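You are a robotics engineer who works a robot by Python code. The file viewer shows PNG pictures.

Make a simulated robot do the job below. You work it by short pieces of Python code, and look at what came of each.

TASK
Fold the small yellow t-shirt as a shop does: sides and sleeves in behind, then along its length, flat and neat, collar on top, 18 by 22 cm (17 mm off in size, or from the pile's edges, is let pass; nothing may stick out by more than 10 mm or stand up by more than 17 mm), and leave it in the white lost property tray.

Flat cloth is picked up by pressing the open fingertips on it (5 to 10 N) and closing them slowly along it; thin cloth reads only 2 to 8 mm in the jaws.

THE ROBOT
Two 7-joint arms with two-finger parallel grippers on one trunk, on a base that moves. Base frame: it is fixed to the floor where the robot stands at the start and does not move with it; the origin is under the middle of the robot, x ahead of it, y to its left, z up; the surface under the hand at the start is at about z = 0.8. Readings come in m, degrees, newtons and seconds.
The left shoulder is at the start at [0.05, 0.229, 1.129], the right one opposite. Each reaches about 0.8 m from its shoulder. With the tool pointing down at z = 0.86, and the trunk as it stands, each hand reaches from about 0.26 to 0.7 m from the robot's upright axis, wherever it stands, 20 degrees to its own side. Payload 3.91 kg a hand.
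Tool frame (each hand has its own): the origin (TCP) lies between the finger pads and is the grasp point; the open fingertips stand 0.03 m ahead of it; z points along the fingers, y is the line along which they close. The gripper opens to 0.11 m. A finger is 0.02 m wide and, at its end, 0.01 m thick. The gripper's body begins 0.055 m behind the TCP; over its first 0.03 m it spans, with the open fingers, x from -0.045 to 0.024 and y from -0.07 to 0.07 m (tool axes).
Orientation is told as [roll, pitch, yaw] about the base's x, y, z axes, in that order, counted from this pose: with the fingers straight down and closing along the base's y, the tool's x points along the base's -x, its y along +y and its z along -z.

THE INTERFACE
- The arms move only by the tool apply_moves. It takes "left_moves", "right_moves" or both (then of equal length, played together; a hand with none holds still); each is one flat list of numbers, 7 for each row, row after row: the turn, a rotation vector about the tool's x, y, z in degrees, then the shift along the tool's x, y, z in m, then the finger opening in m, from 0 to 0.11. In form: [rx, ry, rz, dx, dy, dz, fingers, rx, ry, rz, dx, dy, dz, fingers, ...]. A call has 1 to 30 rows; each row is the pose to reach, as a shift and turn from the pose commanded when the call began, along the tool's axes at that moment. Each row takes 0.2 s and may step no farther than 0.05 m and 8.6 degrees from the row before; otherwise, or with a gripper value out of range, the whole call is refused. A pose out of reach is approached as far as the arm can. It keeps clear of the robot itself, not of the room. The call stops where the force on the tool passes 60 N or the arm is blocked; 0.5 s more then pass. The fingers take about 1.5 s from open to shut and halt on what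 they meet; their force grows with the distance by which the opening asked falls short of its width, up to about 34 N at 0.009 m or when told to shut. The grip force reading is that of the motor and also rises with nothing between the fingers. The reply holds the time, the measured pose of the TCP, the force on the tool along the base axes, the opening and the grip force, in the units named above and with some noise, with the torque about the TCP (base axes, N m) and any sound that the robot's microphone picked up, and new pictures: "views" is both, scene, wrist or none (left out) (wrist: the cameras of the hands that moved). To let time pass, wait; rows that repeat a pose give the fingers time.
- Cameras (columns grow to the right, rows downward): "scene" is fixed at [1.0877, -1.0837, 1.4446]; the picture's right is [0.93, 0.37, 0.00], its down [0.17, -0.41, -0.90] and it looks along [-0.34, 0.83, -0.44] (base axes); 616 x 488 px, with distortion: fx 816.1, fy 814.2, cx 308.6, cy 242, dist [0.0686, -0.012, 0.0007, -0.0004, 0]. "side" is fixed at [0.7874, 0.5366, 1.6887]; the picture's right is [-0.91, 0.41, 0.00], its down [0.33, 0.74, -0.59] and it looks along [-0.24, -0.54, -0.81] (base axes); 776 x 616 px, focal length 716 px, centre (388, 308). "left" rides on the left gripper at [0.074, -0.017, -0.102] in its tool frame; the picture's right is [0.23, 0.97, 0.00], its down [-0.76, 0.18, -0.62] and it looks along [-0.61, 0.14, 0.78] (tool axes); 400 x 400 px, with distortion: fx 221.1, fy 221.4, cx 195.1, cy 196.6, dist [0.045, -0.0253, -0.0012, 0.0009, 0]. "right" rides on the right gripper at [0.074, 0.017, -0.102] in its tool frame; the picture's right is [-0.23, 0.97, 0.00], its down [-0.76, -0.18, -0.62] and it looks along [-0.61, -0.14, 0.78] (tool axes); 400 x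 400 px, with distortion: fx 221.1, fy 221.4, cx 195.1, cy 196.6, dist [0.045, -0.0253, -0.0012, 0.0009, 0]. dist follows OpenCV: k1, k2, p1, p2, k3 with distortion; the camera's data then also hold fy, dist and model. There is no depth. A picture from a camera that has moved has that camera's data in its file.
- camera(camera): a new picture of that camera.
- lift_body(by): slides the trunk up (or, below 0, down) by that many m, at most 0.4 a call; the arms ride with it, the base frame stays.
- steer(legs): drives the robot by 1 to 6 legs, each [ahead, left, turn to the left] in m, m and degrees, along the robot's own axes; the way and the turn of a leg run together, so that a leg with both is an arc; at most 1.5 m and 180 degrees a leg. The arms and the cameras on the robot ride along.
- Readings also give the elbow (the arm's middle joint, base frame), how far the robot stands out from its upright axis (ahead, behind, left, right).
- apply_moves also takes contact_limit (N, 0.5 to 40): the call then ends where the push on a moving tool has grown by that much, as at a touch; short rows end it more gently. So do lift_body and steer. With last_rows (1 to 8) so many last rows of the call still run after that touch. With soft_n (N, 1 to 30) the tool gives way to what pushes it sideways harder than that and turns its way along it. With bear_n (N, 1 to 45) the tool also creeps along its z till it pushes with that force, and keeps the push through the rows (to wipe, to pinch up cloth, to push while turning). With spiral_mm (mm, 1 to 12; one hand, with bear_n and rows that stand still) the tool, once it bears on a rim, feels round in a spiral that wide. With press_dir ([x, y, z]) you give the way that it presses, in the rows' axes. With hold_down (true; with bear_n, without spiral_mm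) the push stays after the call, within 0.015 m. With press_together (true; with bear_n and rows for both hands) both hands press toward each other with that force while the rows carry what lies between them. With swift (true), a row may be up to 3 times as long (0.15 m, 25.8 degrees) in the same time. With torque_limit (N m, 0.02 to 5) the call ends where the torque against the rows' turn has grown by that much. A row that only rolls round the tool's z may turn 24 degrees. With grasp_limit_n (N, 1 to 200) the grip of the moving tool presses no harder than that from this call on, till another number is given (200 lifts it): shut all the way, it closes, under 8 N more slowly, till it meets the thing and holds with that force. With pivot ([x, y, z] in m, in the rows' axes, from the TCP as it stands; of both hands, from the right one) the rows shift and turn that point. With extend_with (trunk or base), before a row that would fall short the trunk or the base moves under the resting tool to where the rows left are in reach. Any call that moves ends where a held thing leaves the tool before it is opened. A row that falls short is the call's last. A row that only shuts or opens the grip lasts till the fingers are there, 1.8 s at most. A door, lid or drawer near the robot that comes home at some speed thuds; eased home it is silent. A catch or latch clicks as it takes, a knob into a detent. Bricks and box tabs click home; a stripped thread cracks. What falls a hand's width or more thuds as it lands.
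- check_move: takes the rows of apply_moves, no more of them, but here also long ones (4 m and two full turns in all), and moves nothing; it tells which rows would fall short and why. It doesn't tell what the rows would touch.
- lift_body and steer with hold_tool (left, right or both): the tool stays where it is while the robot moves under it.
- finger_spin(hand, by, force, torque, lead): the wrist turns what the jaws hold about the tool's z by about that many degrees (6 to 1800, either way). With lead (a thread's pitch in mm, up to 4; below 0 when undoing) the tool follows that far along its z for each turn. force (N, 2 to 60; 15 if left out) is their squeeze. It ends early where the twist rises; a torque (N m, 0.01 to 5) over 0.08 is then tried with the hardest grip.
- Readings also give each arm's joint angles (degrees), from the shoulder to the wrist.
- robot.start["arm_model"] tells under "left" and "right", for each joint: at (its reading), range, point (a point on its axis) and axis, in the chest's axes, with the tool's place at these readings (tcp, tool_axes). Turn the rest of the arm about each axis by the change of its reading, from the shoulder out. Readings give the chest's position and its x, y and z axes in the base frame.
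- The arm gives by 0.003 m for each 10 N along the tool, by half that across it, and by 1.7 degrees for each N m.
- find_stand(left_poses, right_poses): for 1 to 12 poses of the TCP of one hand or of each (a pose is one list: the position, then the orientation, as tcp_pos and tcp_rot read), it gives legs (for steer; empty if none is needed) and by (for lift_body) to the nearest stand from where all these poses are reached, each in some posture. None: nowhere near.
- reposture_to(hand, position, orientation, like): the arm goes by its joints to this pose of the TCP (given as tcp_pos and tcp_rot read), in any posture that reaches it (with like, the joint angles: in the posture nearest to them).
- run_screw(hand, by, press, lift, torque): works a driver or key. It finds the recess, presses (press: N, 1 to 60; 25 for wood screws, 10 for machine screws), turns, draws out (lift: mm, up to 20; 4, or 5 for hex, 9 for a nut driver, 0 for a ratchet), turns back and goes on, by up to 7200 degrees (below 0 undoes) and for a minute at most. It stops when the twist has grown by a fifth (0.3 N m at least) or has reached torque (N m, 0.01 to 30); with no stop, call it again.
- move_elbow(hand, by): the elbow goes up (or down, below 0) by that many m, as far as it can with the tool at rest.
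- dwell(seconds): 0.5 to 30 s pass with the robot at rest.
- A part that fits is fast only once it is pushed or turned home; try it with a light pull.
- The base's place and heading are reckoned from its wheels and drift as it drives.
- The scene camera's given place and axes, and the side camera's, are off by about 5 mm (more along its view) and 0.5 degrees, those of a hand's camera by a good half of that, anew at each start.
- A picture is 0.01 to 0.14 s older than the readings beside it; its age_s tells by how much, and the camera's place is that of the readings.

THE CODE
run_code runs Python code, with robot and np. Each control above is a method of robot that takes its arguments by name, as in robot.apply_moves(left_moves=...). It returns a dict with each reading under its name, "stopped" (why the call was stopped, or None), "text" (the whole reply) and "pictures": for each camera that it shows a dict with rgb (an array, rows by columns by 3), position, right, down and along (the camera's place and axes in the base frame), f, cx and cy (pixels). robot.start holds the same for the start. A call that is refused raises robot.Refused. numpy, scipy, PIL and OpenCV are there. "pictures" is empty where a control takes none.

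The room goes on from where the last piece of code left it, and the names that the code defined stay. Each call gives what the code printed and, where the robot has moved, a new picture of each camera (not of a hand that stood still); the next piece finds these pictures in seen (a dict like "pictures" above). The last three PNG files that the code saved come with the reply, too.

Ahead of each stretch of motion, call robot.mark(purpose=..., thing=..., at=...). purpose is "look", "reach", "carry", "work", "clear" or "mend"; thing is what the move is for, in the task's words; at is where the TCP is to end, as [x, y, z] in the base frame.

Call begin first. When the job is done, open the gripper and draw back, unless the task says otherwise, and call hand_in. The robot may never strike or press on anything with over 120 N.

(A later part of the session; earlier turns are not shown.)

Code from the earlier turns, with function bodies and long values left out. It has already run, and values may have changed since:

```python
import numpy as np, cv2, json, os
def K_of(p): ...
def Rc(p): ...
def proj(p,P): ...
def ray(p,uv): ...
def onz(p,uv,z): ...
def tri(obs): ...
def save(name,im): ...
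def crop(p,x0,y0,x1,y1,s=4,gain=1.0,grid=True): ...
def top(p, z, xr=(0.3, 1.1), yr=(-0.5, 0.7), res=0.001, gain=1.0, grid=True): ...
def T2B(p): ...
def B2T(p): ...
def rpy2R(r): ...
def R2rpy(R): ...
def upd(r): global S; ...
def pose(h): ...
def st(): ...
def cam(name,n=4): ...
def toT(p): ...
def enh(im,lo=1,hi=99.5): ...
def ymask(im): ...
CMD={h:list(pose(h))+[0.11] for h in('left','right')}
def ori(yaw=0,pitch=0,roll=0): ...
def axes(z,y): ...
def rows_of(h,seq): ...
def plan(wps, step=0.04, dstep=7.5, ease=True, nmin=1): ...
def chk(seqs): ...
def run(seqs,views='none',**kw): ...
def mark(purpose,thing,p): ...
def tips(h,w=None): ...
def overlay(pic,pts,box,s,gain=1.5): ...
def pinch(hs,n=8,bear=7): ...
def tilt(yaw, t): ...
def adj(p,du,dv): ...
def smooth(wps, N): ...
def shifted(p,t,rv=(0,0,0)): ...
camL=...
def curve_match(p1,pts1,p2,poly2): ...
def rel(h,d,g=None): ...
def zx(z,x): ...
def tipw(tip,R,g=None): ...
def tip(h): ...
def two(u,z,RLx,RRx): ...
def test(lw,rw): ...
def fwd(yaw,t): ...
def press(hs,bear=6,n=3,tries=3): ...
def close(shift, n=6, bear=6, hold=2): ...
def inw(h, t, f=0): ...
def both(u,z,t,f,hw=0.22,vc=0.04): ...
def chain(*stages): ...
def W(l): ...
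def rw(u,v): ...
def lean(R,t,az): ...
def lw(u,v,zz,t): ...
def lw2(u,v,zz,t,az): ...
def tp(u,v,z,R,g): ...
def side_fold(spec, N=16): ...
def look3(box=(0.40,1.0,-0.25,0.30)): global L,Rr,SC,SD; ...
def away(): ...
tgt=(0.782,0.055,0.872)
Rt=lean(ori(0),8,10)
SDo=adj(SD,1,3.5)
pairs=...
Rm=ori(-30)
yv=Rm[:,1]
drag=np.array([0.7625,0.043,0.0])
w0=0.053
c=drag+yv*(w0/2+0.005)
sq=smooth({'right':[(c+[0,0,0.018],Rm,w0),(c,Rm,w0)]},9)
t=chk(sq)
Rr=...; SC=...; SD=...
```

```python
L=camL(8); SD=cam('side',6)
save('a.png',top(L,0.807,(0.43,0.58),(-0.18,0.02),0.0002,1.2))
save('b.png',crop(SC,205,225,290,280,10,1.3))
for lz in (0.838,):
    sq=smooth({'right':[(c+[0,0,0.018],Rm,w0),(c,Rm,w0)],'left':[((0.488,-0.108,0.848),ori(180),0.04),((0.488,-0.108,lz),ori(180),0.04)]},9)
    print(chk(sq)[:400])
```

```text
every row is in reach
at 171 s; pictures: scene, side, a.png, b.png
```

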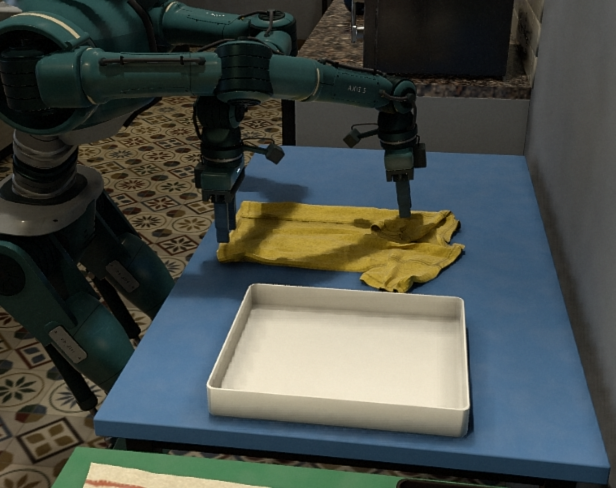

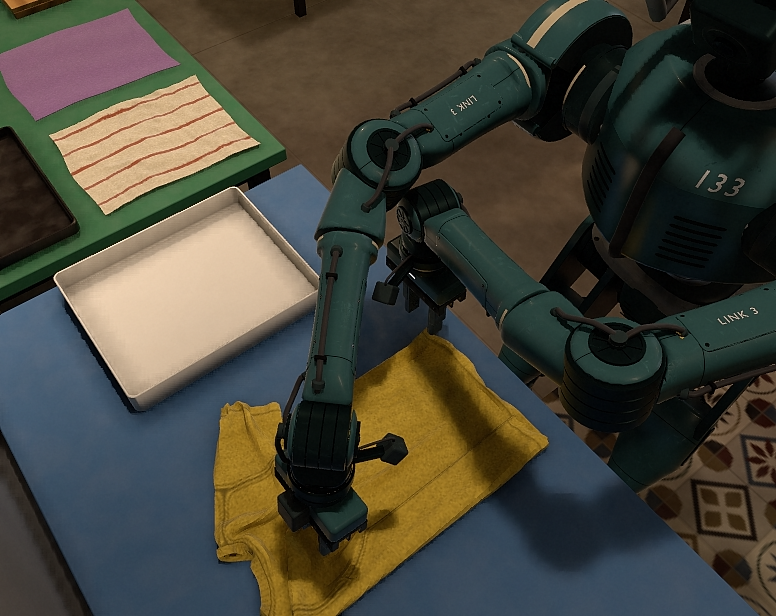

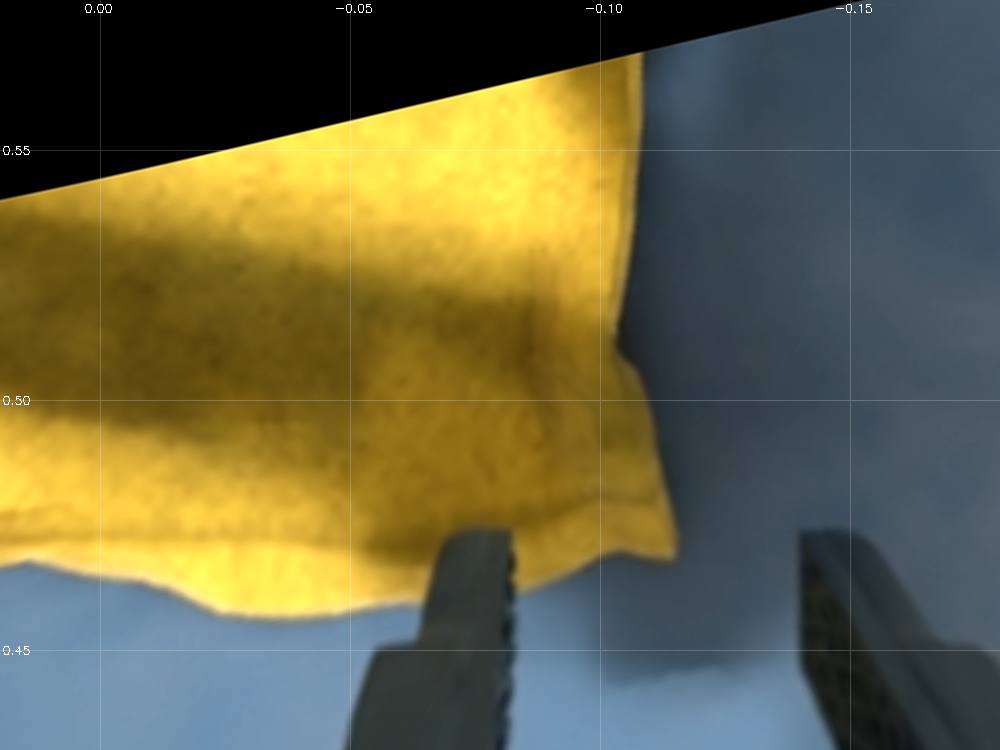

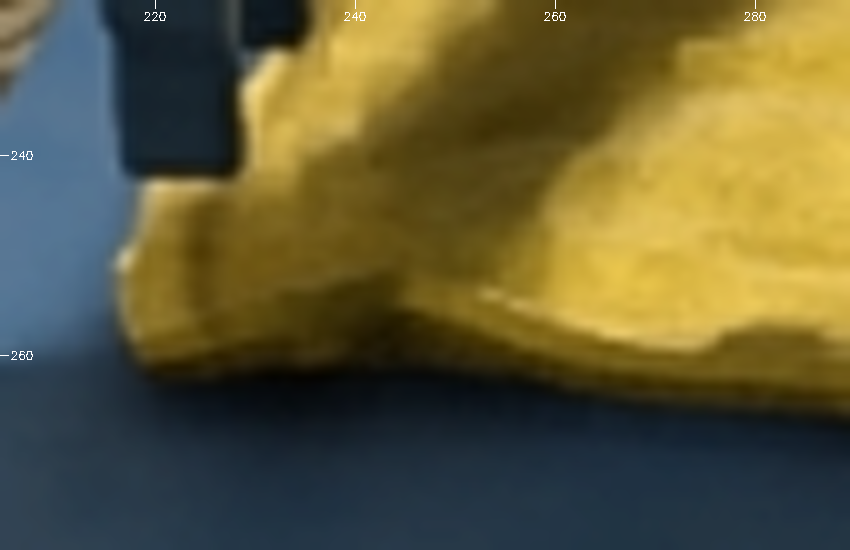

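```python
pl=(0.487,-0.111,0.838)
sq=smooth({'right':[(c+[0,0,0.018],Rm,w0),(c,Rm,w0)],'left':[((0.487,-0.111,0.848),ori(180),0.039),(pl,ori(180),0.039)]},9)
t=chk(sq); print(t[:300])
if 'every row' in t:
    mark('mend','curled left cuff of the yellow t-shirt',c)
    run(sq); press(['right','left'],4.5,2)
    p,R,g=CMD['right']; p2,R2,g2=CMD['left']
    rows=[(p-yv*0.011*k/4,R,w0+0.022*k/4) for k in range(1,5)]; rows.append(rows[-1])
    rowsL=[(p2+np.array([0,0.017,0])*k/4,R2,g2*(1-k/4)) for k in range(1,5)]; rowsL.append(rowsL[-1])
    run({'right':rows,'left':rowsL},bear_n=4.5); st()
    Rr=cam('right',8); SC=cam('scene',8); SD=cam('side',6); L=camL(4)
    save('a.png',crop(Rr,40,0,360,240,3,1.3))
    save('b.png',crop(L,60,20,340,240,3,1.3))
    save('c.png',crop(SC,355,200,470,260,9,1.2))
```

```text
every row is in reach
press {'right': (np.float64(0.8345), array([0.2, 0.1, 3. ])), 'left': (np.float64(0.8366), array([ 0.3, -0.5,  4.4]))}
t 178.3 stopped None
left T [ 0.4862 -0.0952  0.8371] rpy [-1.000e-01  0.000e+00 -1.799e+02] w 0.0027 gf 6.5 F [-0.1 -1.3  4.4] q [49.2, -14.8, -73.6, 86.2, -134.0, 109.5, 87.2] el [0.46 0.19 0.94]
right T [0.7723 0.0606 0.8339] rpy [  0.   -0.1 -29.8] w 0.0745 gf 0.0 F [0.4 1.5 4. ] q [90.6, -11.7, -133.7, 31.7, 129.4, -69.2, 65.4] el [ 0.53 -0.09  1.12]
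chest [0.18  0.06  1.129] [0.1591, 0.1015, 13.7]
at 178 s; pictures: scene, right, left, side, a.png, b.png, c.png
```

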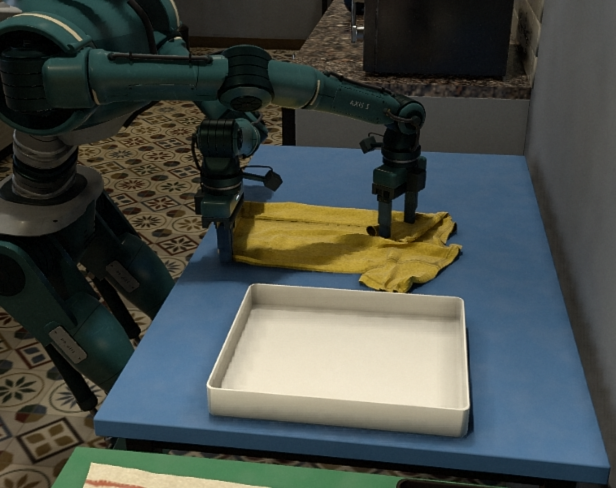

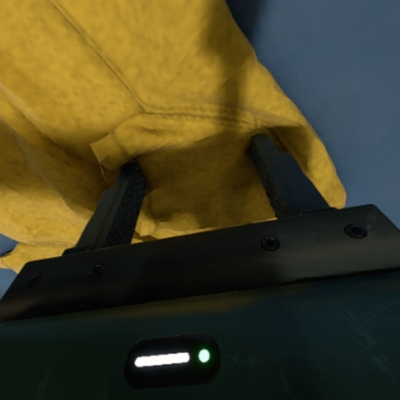

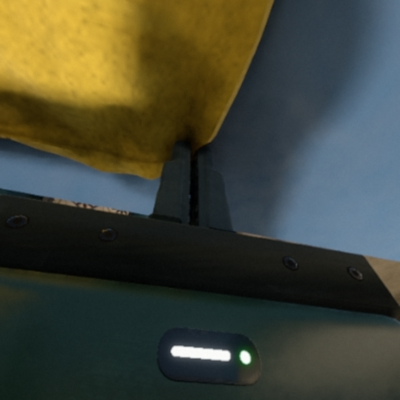

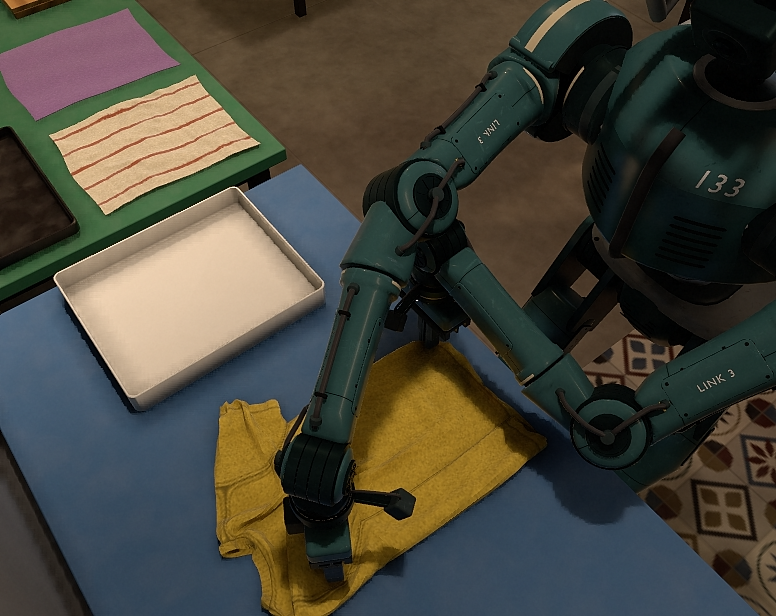

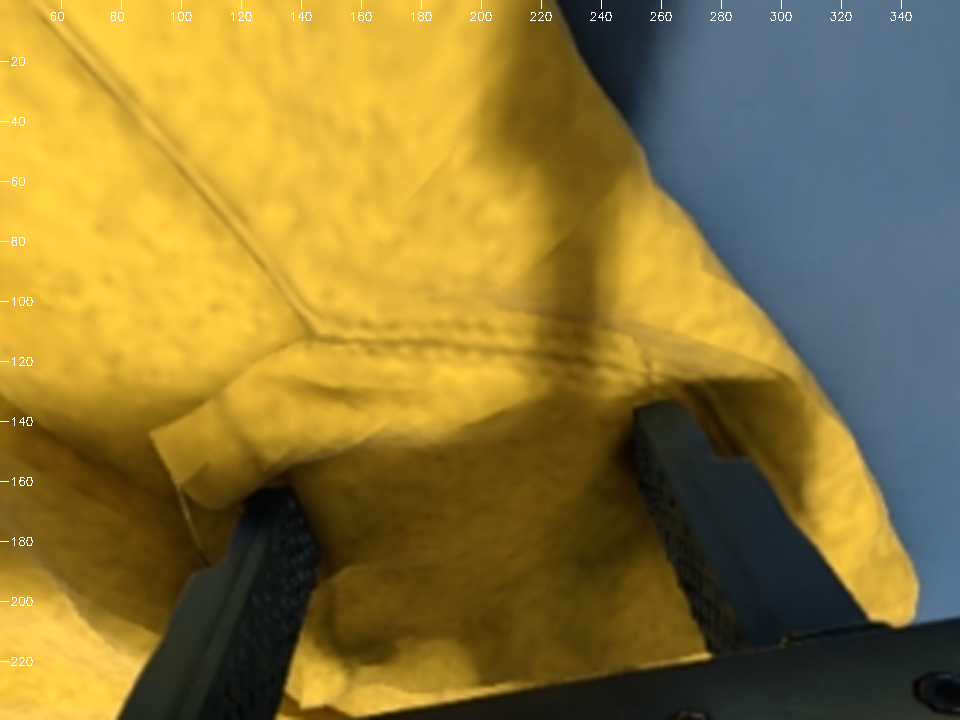

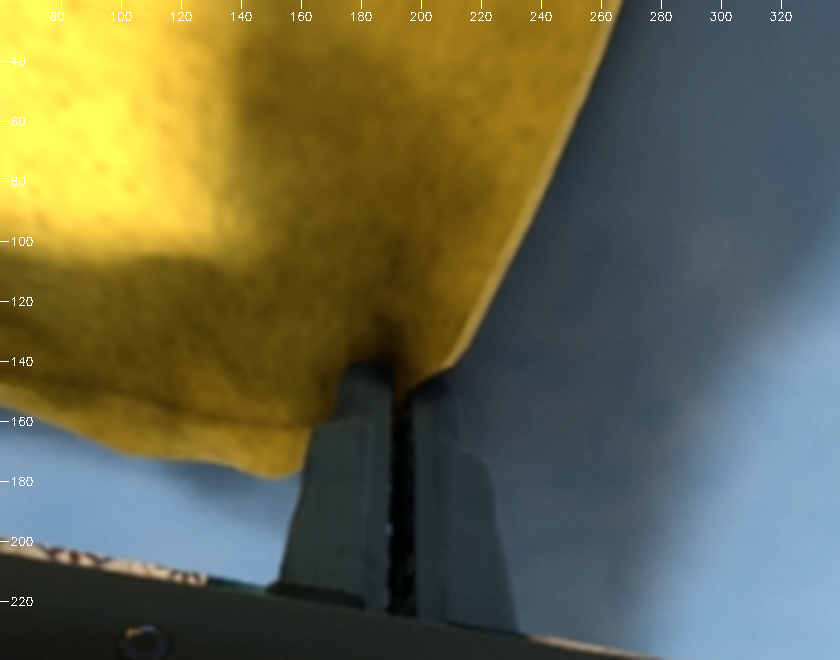

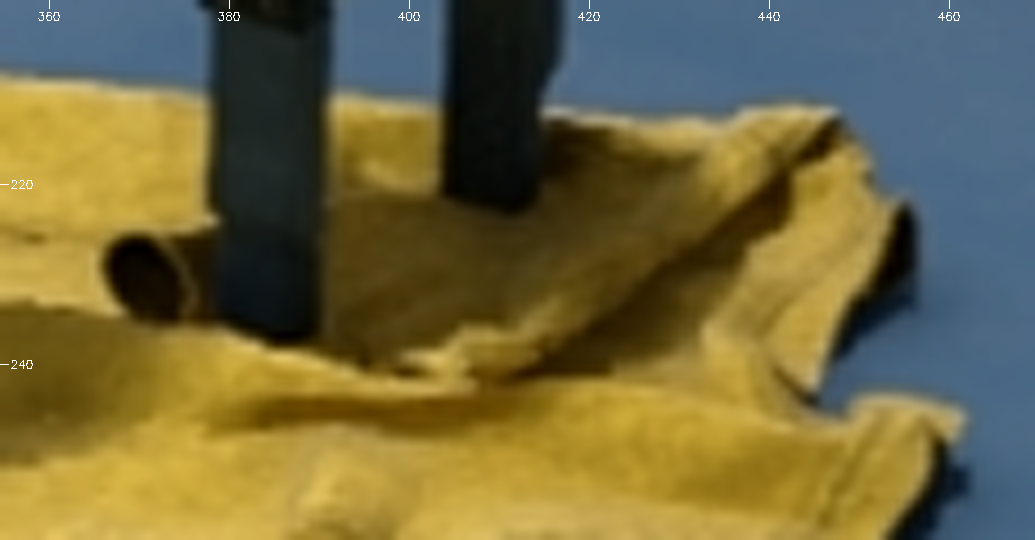

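```python
p,R,g=CMD['right']
hovR=(0.768,-0.172,0.875)
sq=smooth({'right':[(p+[0,-0.003,0.03],R,g),((0.77,-0.04,0.885),ori(-15),0.055),(hovR,ori(0),0.042)]},11)
t=chk(sq); print(t[:300])
if 'every row' in t:
    mark('reach','right sleeve of the yellow t-shirt',hovR)
    run(sq); st()
    Rr=cam('right',8); SC=cam('scene',8); SD=cam('side',8)
    save('a.png',top(adj(SD,1,3.5),0.805,(0.42,0.92),(-0.25,0.20),0.0005,1.3))
    save('b.png',top(Rr,0.804,(0.68,0.90),(-0.24,0.02),0.00028,1.2))
    save('c.png',crop(SC,350,195,470,300,8,1.2))
```

```text
every row is in reach
t 181.1 stopped None
left T [ 0.4862 -0.0951  0.837 ] rpy [-1.000e-01 -1.000e-01 -1.799e+02] w 0.0027 gf 6.3 F [-0.2 -0.5  4.8] q [49.1, -14.8, -73.6, 86.2, -134.0, 109.4, 87.2] el [0.46 0.19 0.94]
right T [ 0.7671 -0.1728  0.8727] rpy [ 0.3  0.  -0. ] w 0.0425 gf 0.1 F [-0.3  0.2  0.1] q [100.2, 26.7, -125.0, 63.3, 113.5, -67.8, 29.0] el [ 0.51 -0.29  1.17]
chest [0.181 0.06  1.129] [0.1591, 0.1015, 13.7]
at 181 s; pictures: scene, right, side, a.png, b.png, c.png
```

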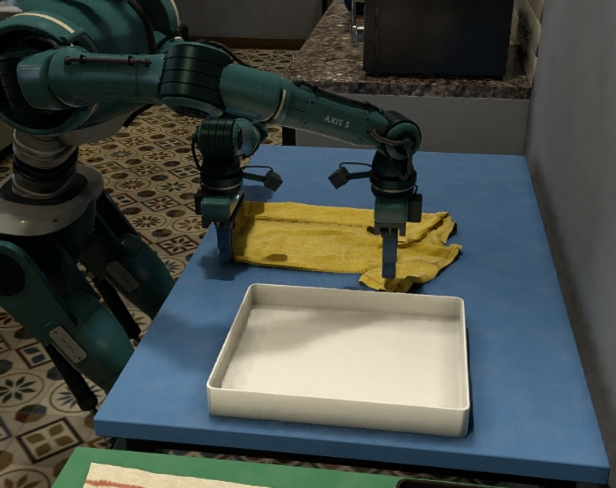

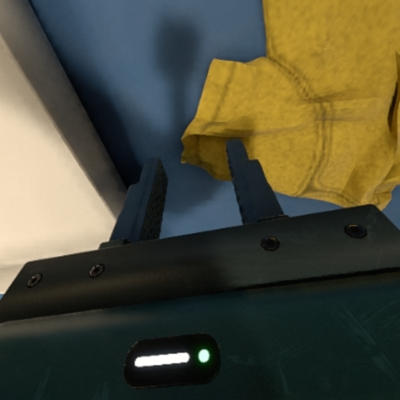

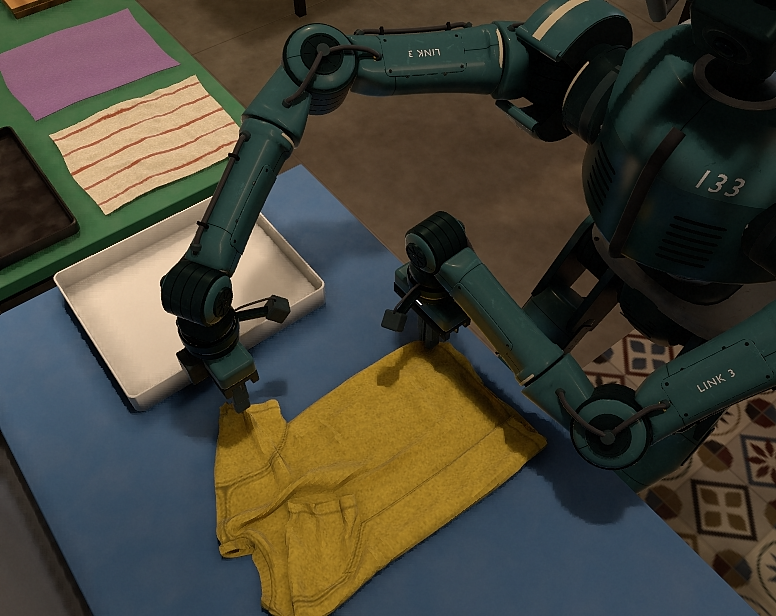

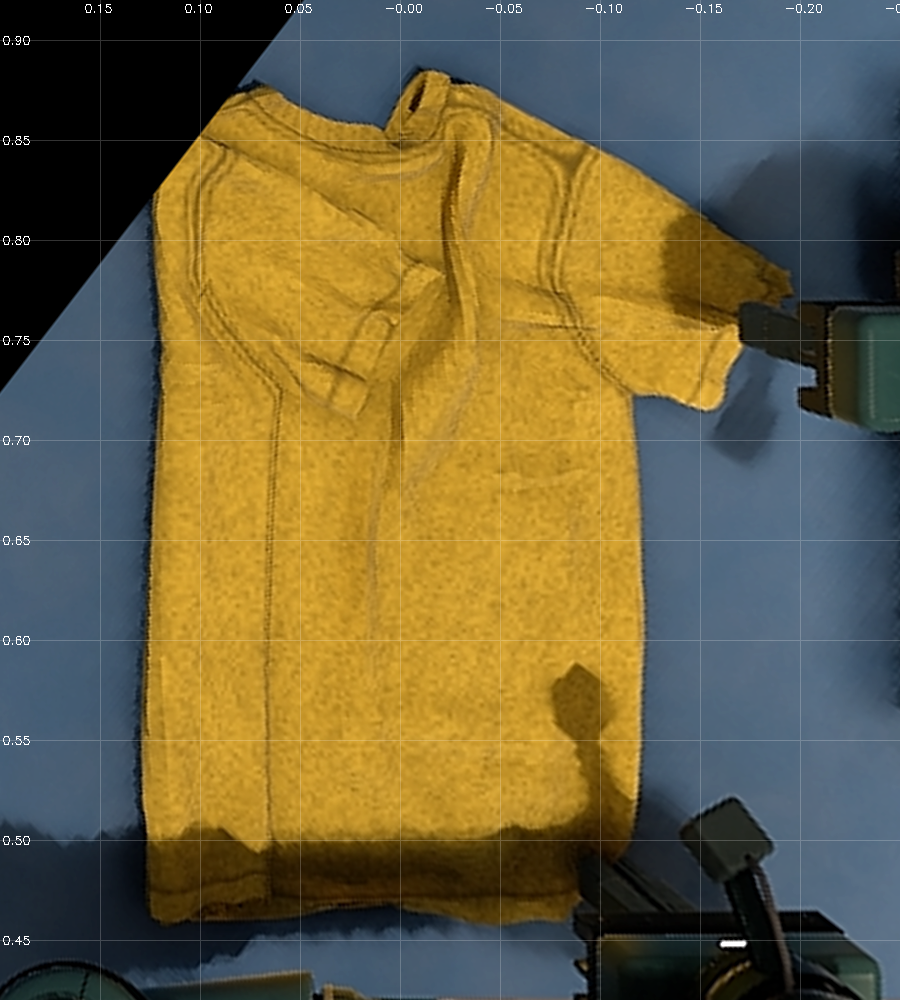

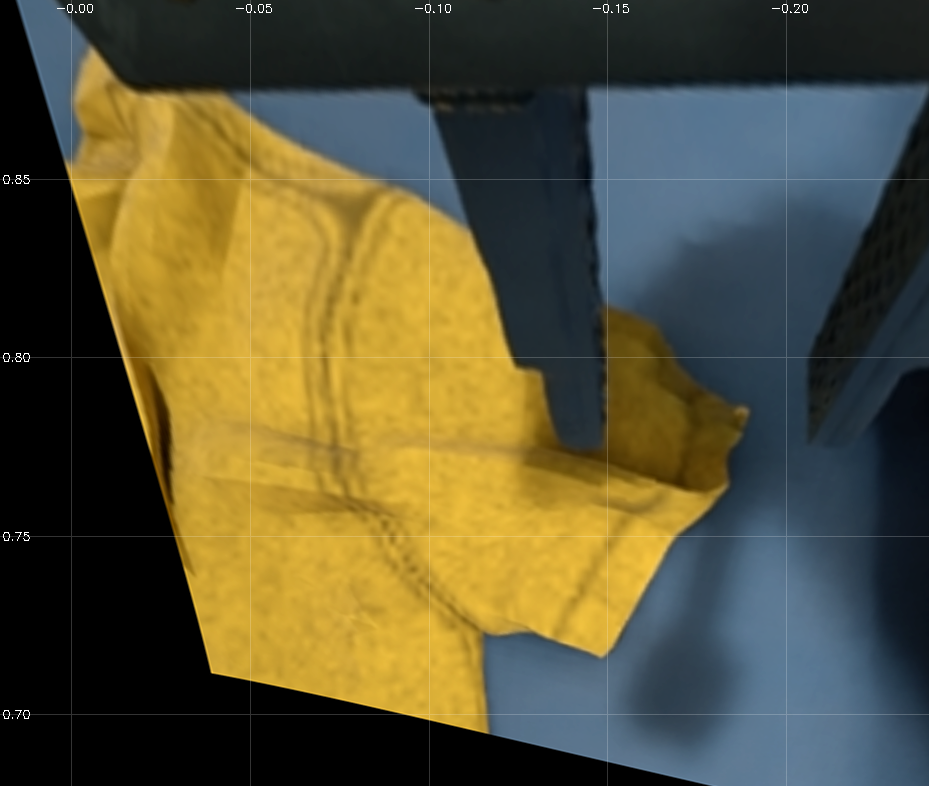

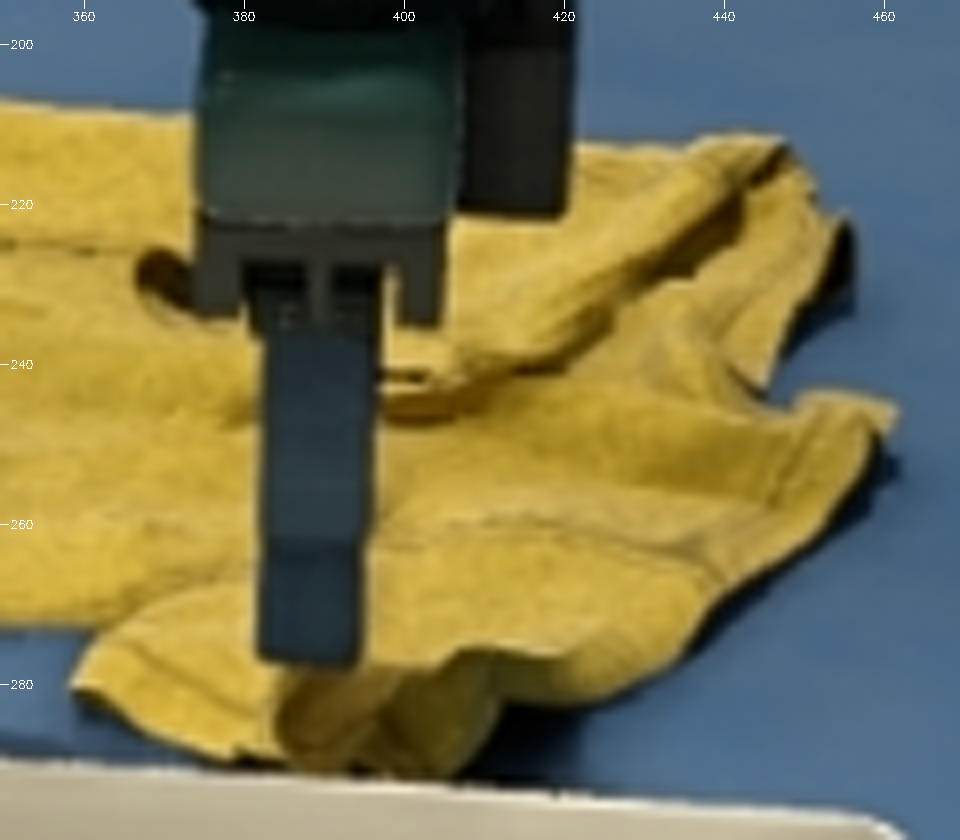

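```python
Rg=lean(ori(0),3,90)
w=tp(0.760,-0.171,0.805,Rg,0.042)
mark('reach','right sleeve of the yellow t-shirt',w[0])
run(smooth({'right':[w]},5)); press(['right'],5,3)
close({'right':0.0195},n=4,bear=5,hold=1); st()
R1=cam('right',4)
p,R,g=CMD['right']
mark('work','right sleeve of the yellow t-shirt',p+[0.002,-0.016,0.008])
run(smooth({'right':[(p+[0,-0.003,0.006],R,0),(p+[0.002,-0.016,0.008],R,0)]},4)); st()
Rr=cam('right',8); SC=cam('scene',8); SD=cam('side',8)
save('a.png',top(adj(SD,1,3.5),0.805,(0.42,0.92),(-0.25,0.20),0.0005,1.3))
save('b.png',np.hstack([np.array(crop(R1,100,0,400,240,2,1.3)),np.array(crop(Rr,100,0,400,240,2,1.3))]))
save('c.png',crop(SC,350,195,470,300,8,1.2))
```

```text
press {'right': (np.float64(0.8303), array([-1.1, -0.1,  4. ]))}
t 184.7 stopped None
left T [ 0.486  -0.0952  0.837 ] rpy [-1.000e-01  0.000e+00 -1.799e+02] w 0.0027 gf 6.4 F [ 0.5 -0.1  4.4] q [49.1, -14.8, -73.6, 86.2, -134.0, 109.4, 87.2] el [0.46 0.19 0.94]
right T [ 0.7601 -0.1545  0.8312] rpy [ 3.1 -0.1 -0.3] w 0.0027 gf 8.3 F [-0.5 -1.2  4.8] q [94.7, 26.3, -123.0, 63.3, 112.1, -63.3, 30.4] el [ 0.52 -0.29  1.14]
chest [0.18  0.06  1.129] [0.1591, 0.1015, 13.7]
t 185.8 stopped None
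left T [ 0.4861 -0.0952  0.837 ] rpy [-1.000e-01 -1.000e-01 -1.799e+02] w 0.0027 gf 6.1 F [ 0.1 -0.   4.7] q [49.1, -14.8, -73.6, 86.2, -134.0, 109.4, 87.2] el [0.46 0.19 0.94]
right T [ 0.761  -0.1697  0.8369] rpy [ 3.1  0.1 -0.2] w 0.0027 gf 8.4 F [-0.   0.3  0.2] q [95.1, 28.1, -122.5, 63.2, 112.0, -64.3, 28.6] el [ 0.51 -0.3   1.14]
chest [0.181 0.06  1.129] [0.1591, 0.1015, 13.7]
at 186 s; pictures: scene, right, side, a.png, b.png, c.png
```

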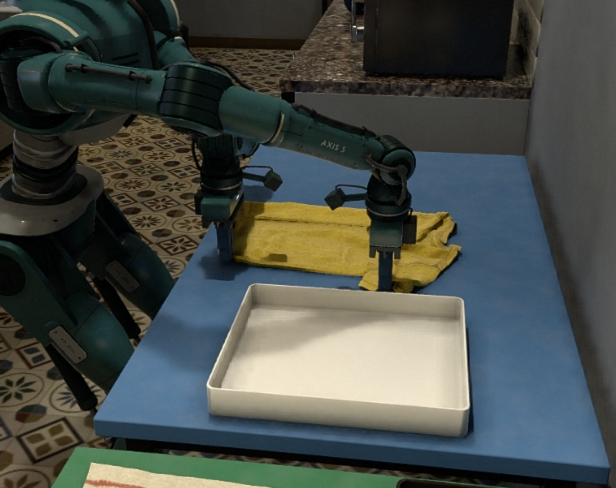

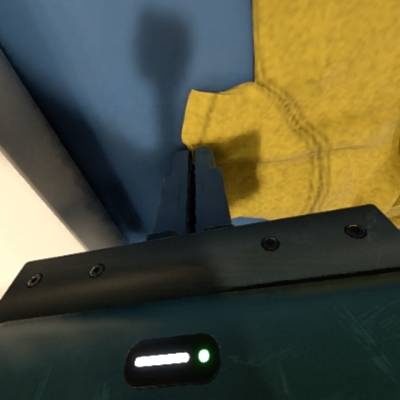

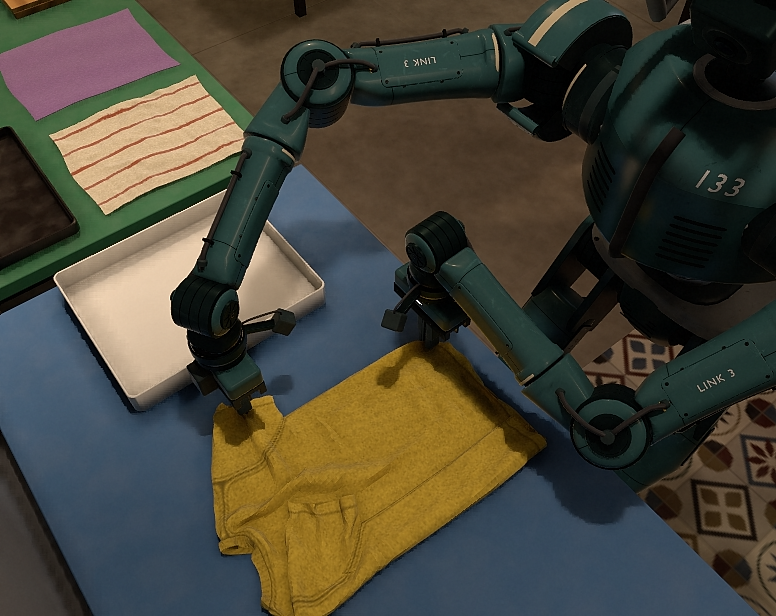

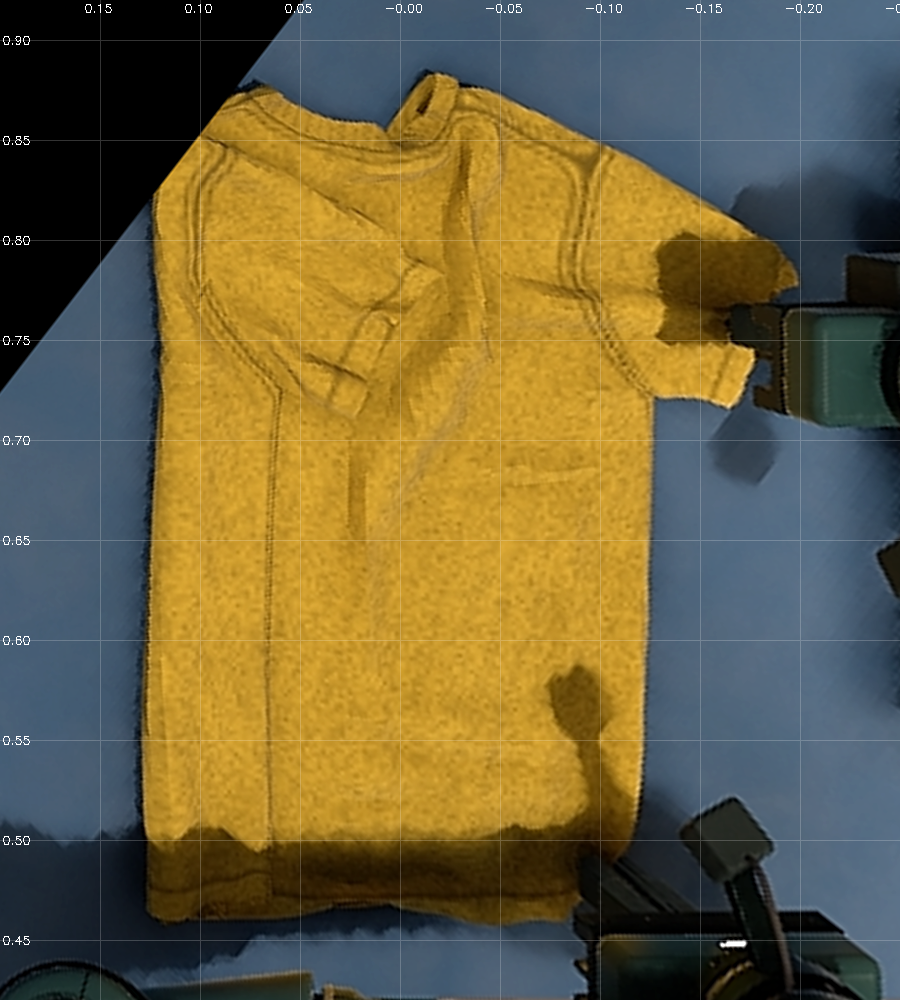

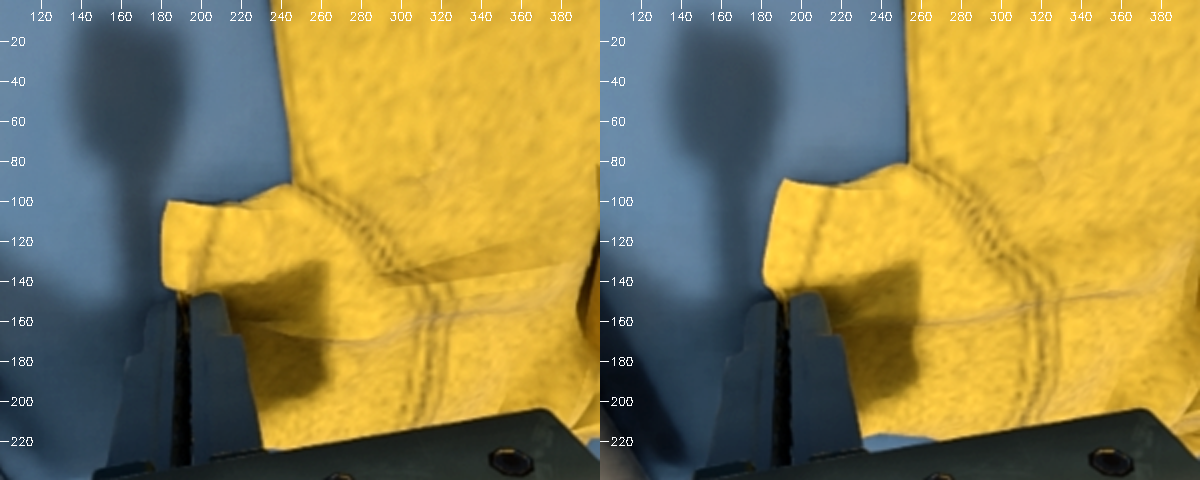

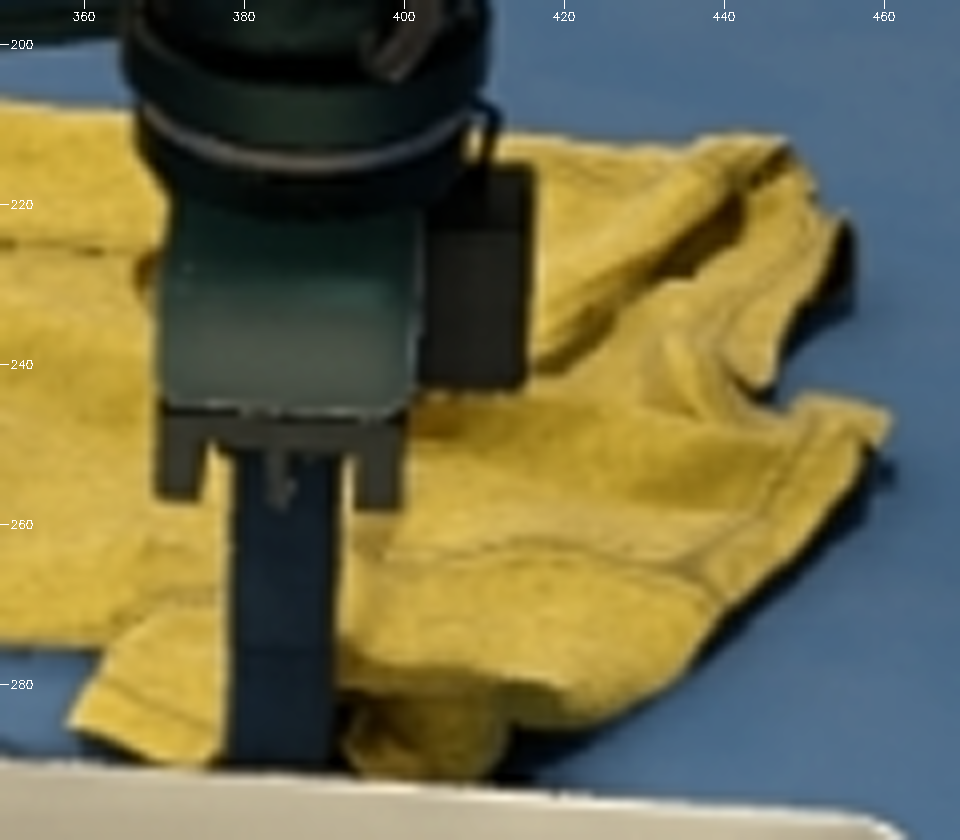

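```python
p,R,g=CMD['right']
mark('work','right sleeve of the yellow t-shirt',p+[0.0,-0.013,0.0])
run(smooth({'right':[(p+[0.0,-0.013,0.0],R,0)]},3)); st()
Rr=cam('right',8); SC=cam('scene',8); SD=cam('side',8); L=camL(4)
save('a.png',top(adj(SD,1,3.5),0.805,(0.42,0.92),(-0.25,0.20),0.0005,1.3))
save('b.png',top(Rr,0.804,(0.68,0.90),(-0.24,0.02),0.00028,1.2))
save('c.png',crop(SC,350,195,470,300,8,1.2))
```

```text
t 186.8 stopped None
left T [ 0.4862 -0.0952  0.837 ] rpy [-1.000e-01 -1.000e-01 -1.799e+02] w 0.0027 gf 6.5 F [-0.  -0.1  5. ] q [49.1, -14.8, -73.6, 86.2, -134.0, 109.4, 87.2] el [0.46 0.19 0.94]
right T [ 0.7616 -0.1827  0.8366] rpy [ 3.1  0.1 -0.2] w 0.0027 gf 8.4 F [-0.3  0.4  0.2] q [94.9, 29.4, -122.2, 62.8, 111.7, -64.7, 27.1] el [ 0.51 -0.31  1.14]
chest [0.181 0.06  1.129] [0.1591, 0.1015, 13.7]
at 187 s; pictures: scene, right, side, a.png, b.png, c.png
```

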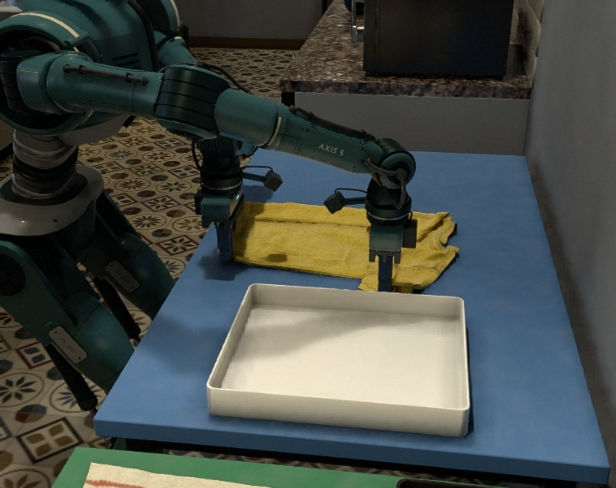

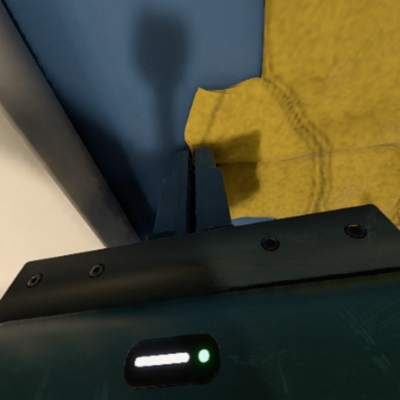

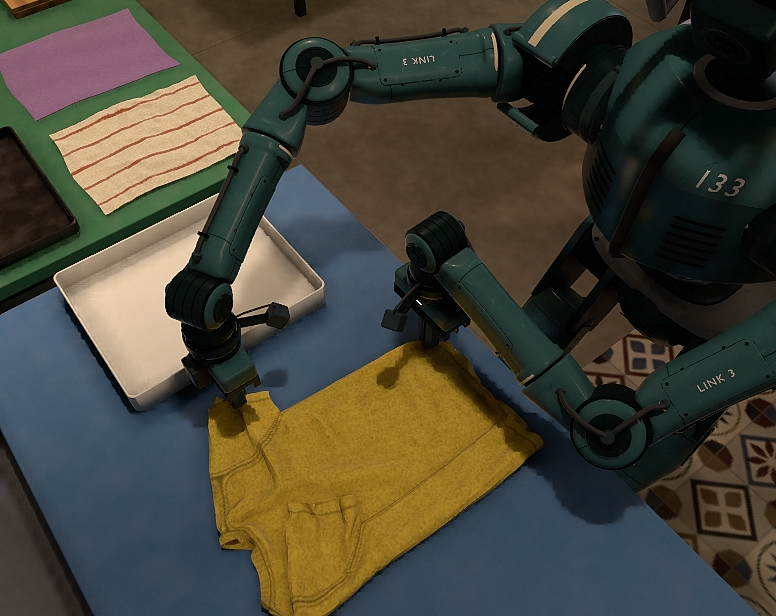

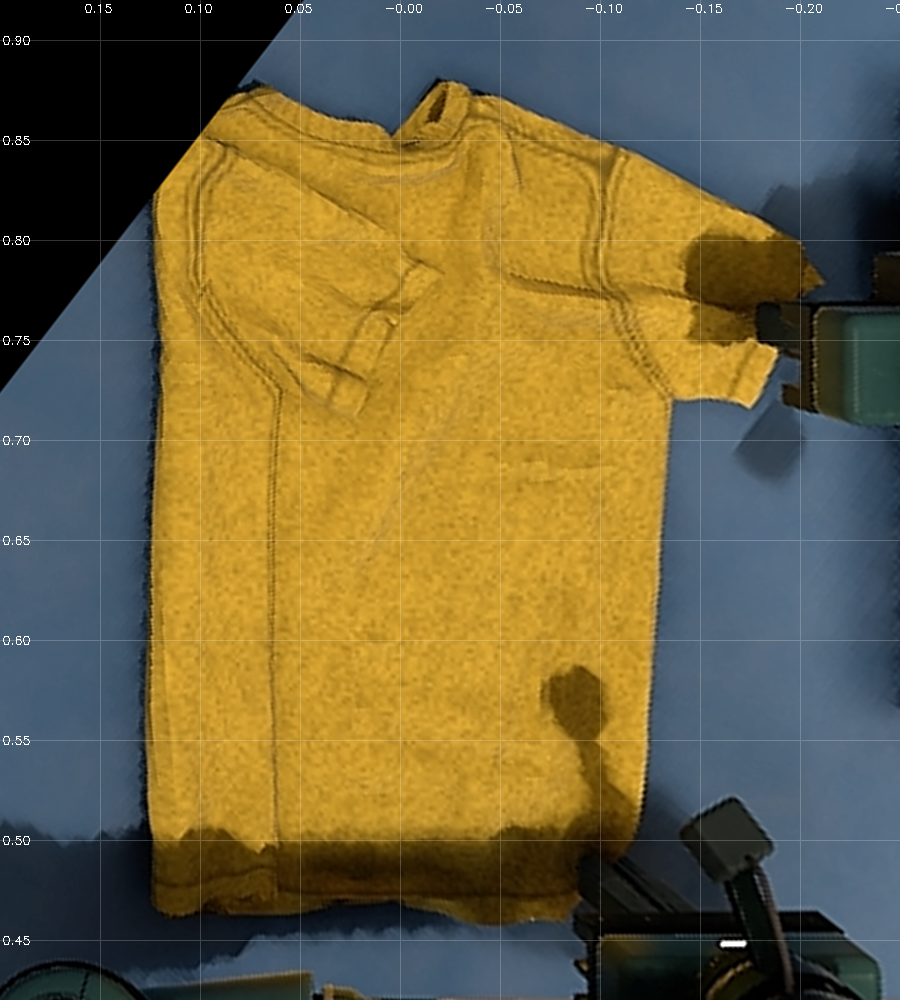

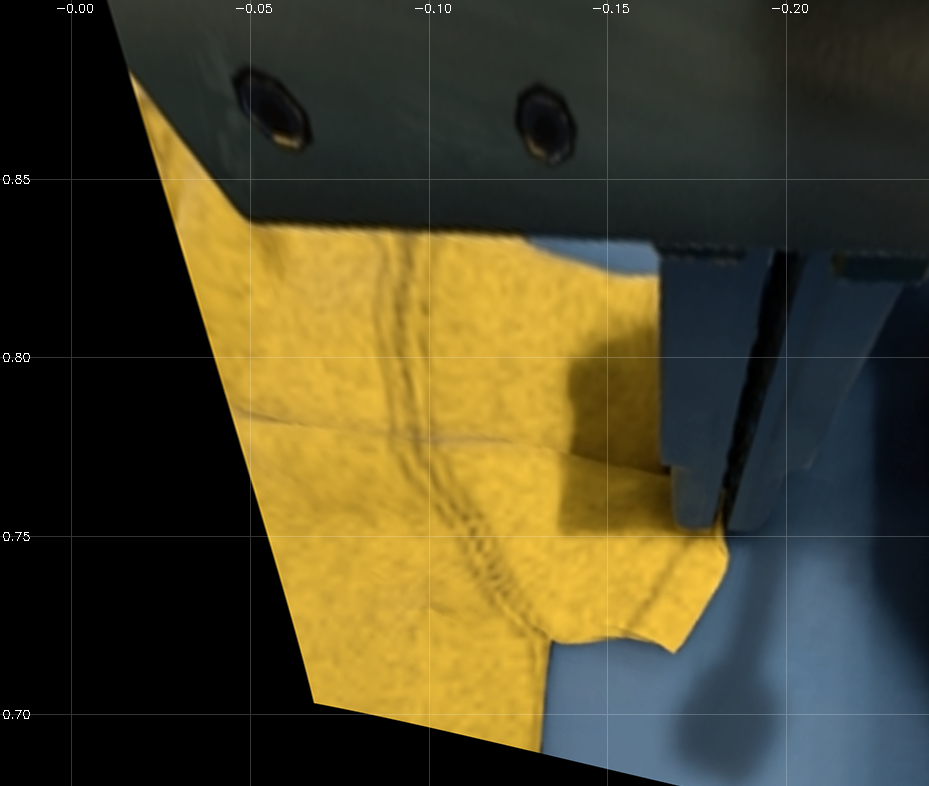

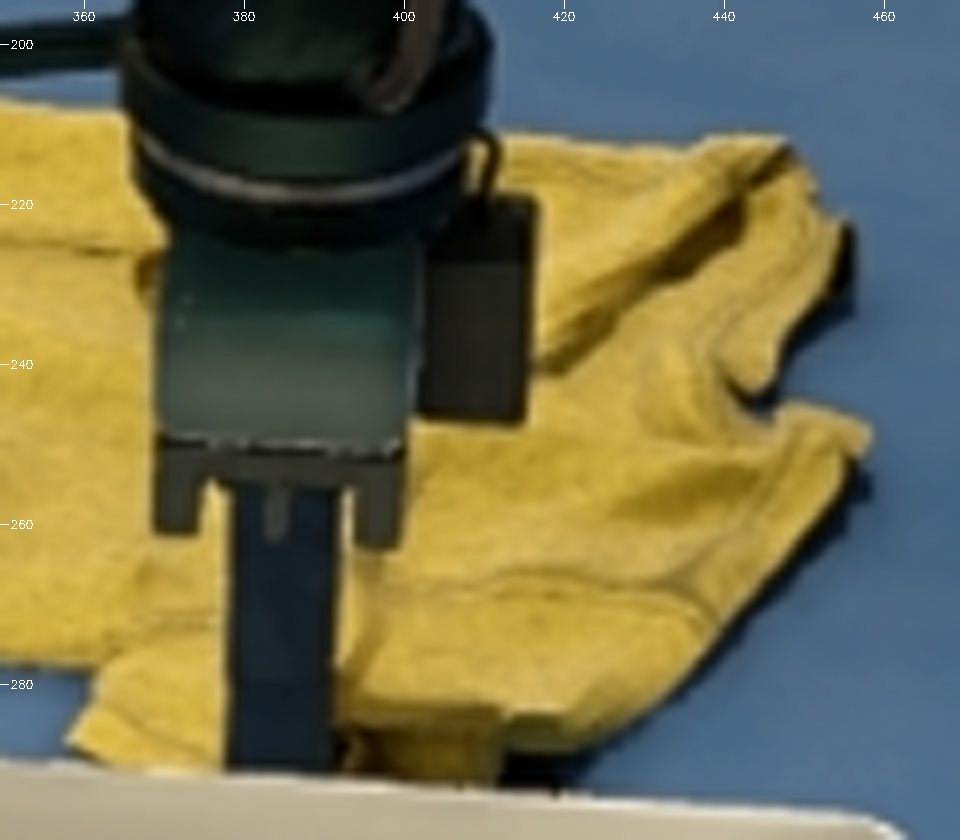

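```python
st()
sq=side_fold({'left':(0.486,-0.019,0.820,0.028,lean(ori(180),40,-90)),'right':(0.763,0.072,0.819,0.082,lean(ori(0),5,0))},17)
t=chk(sq); print(t[:500])
if 'every row' in t:
    mark('work','right side and sleeve of the yellow t-shirt',sq['right'][-1][0])
    run(sq); st()
    look3()
    save('a.png',top(adj(SD,1,3.5),0.806,(0.42,0.92),(-0.20,0.25),0.0005,1.3))
    save('b.png',np.hstack([np.array(crop(L,0,0,400,280,2,1.1)),np.array(crop(Rr,0,0,400,280,2,1.2))]))
    save('c.png',crop(SC,200,160,490,300,4,1.1))
```

```text
t 186.8 stopped None
left T [ 0.4862 -0.0952  0.837 ] rpy [-1.000e-01 -1.000e-01 -1.799e+02] w 0.0027 gf 6.5 F [-0.  -0.1  5. ] q [49.1, -14.8, -73.6, 86.2, -134.0, 109.4, 87.2] el [0.46 0.19 0.94]
right T [ 0.7616 -0.1827  0.8366] rpy [ 3.1  0.1 -0.2] w 0.0027 gf 8.4 F [-0.3  0.4  0.2] q [94.9, 29.4, -122.2, 62.8, 111.7, -64.7, 27.1] el [ 0.51 -0.31  1.14]
chest [0.181 0.06  1.129] [0.1591, 0.1015, 13.7]
every row is in reach
t 191.0 stopped None
left T [0.4871 0.0013 0.8405] rpy [  40.1   -0.3 -180. ] w 0.0027 gf 7.0 F [-0.2 -0.8  0.2] q [40.9, 26.3, -69.7, 120.6, -123.7, 66.1, 80.0] el [0.42 0.41 0.92]
right T [0.7587 0.073  0.846 ] rpy [-0.1 -4.9 -0. ] w 0.0027 gf 8.0 F [-0.1  0.   0.1] q [92.6, -5.2, -121.0, 47.7, 110.1, -66.2, 49.3] el [ 0.54 -0.12  1.13]
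chest [0.181 0.06  1.13 ] [0.1591, 0.1015, 13.7]
at 191 s; pictures: scene, right, left, side, a.png, b.png, c.png
```

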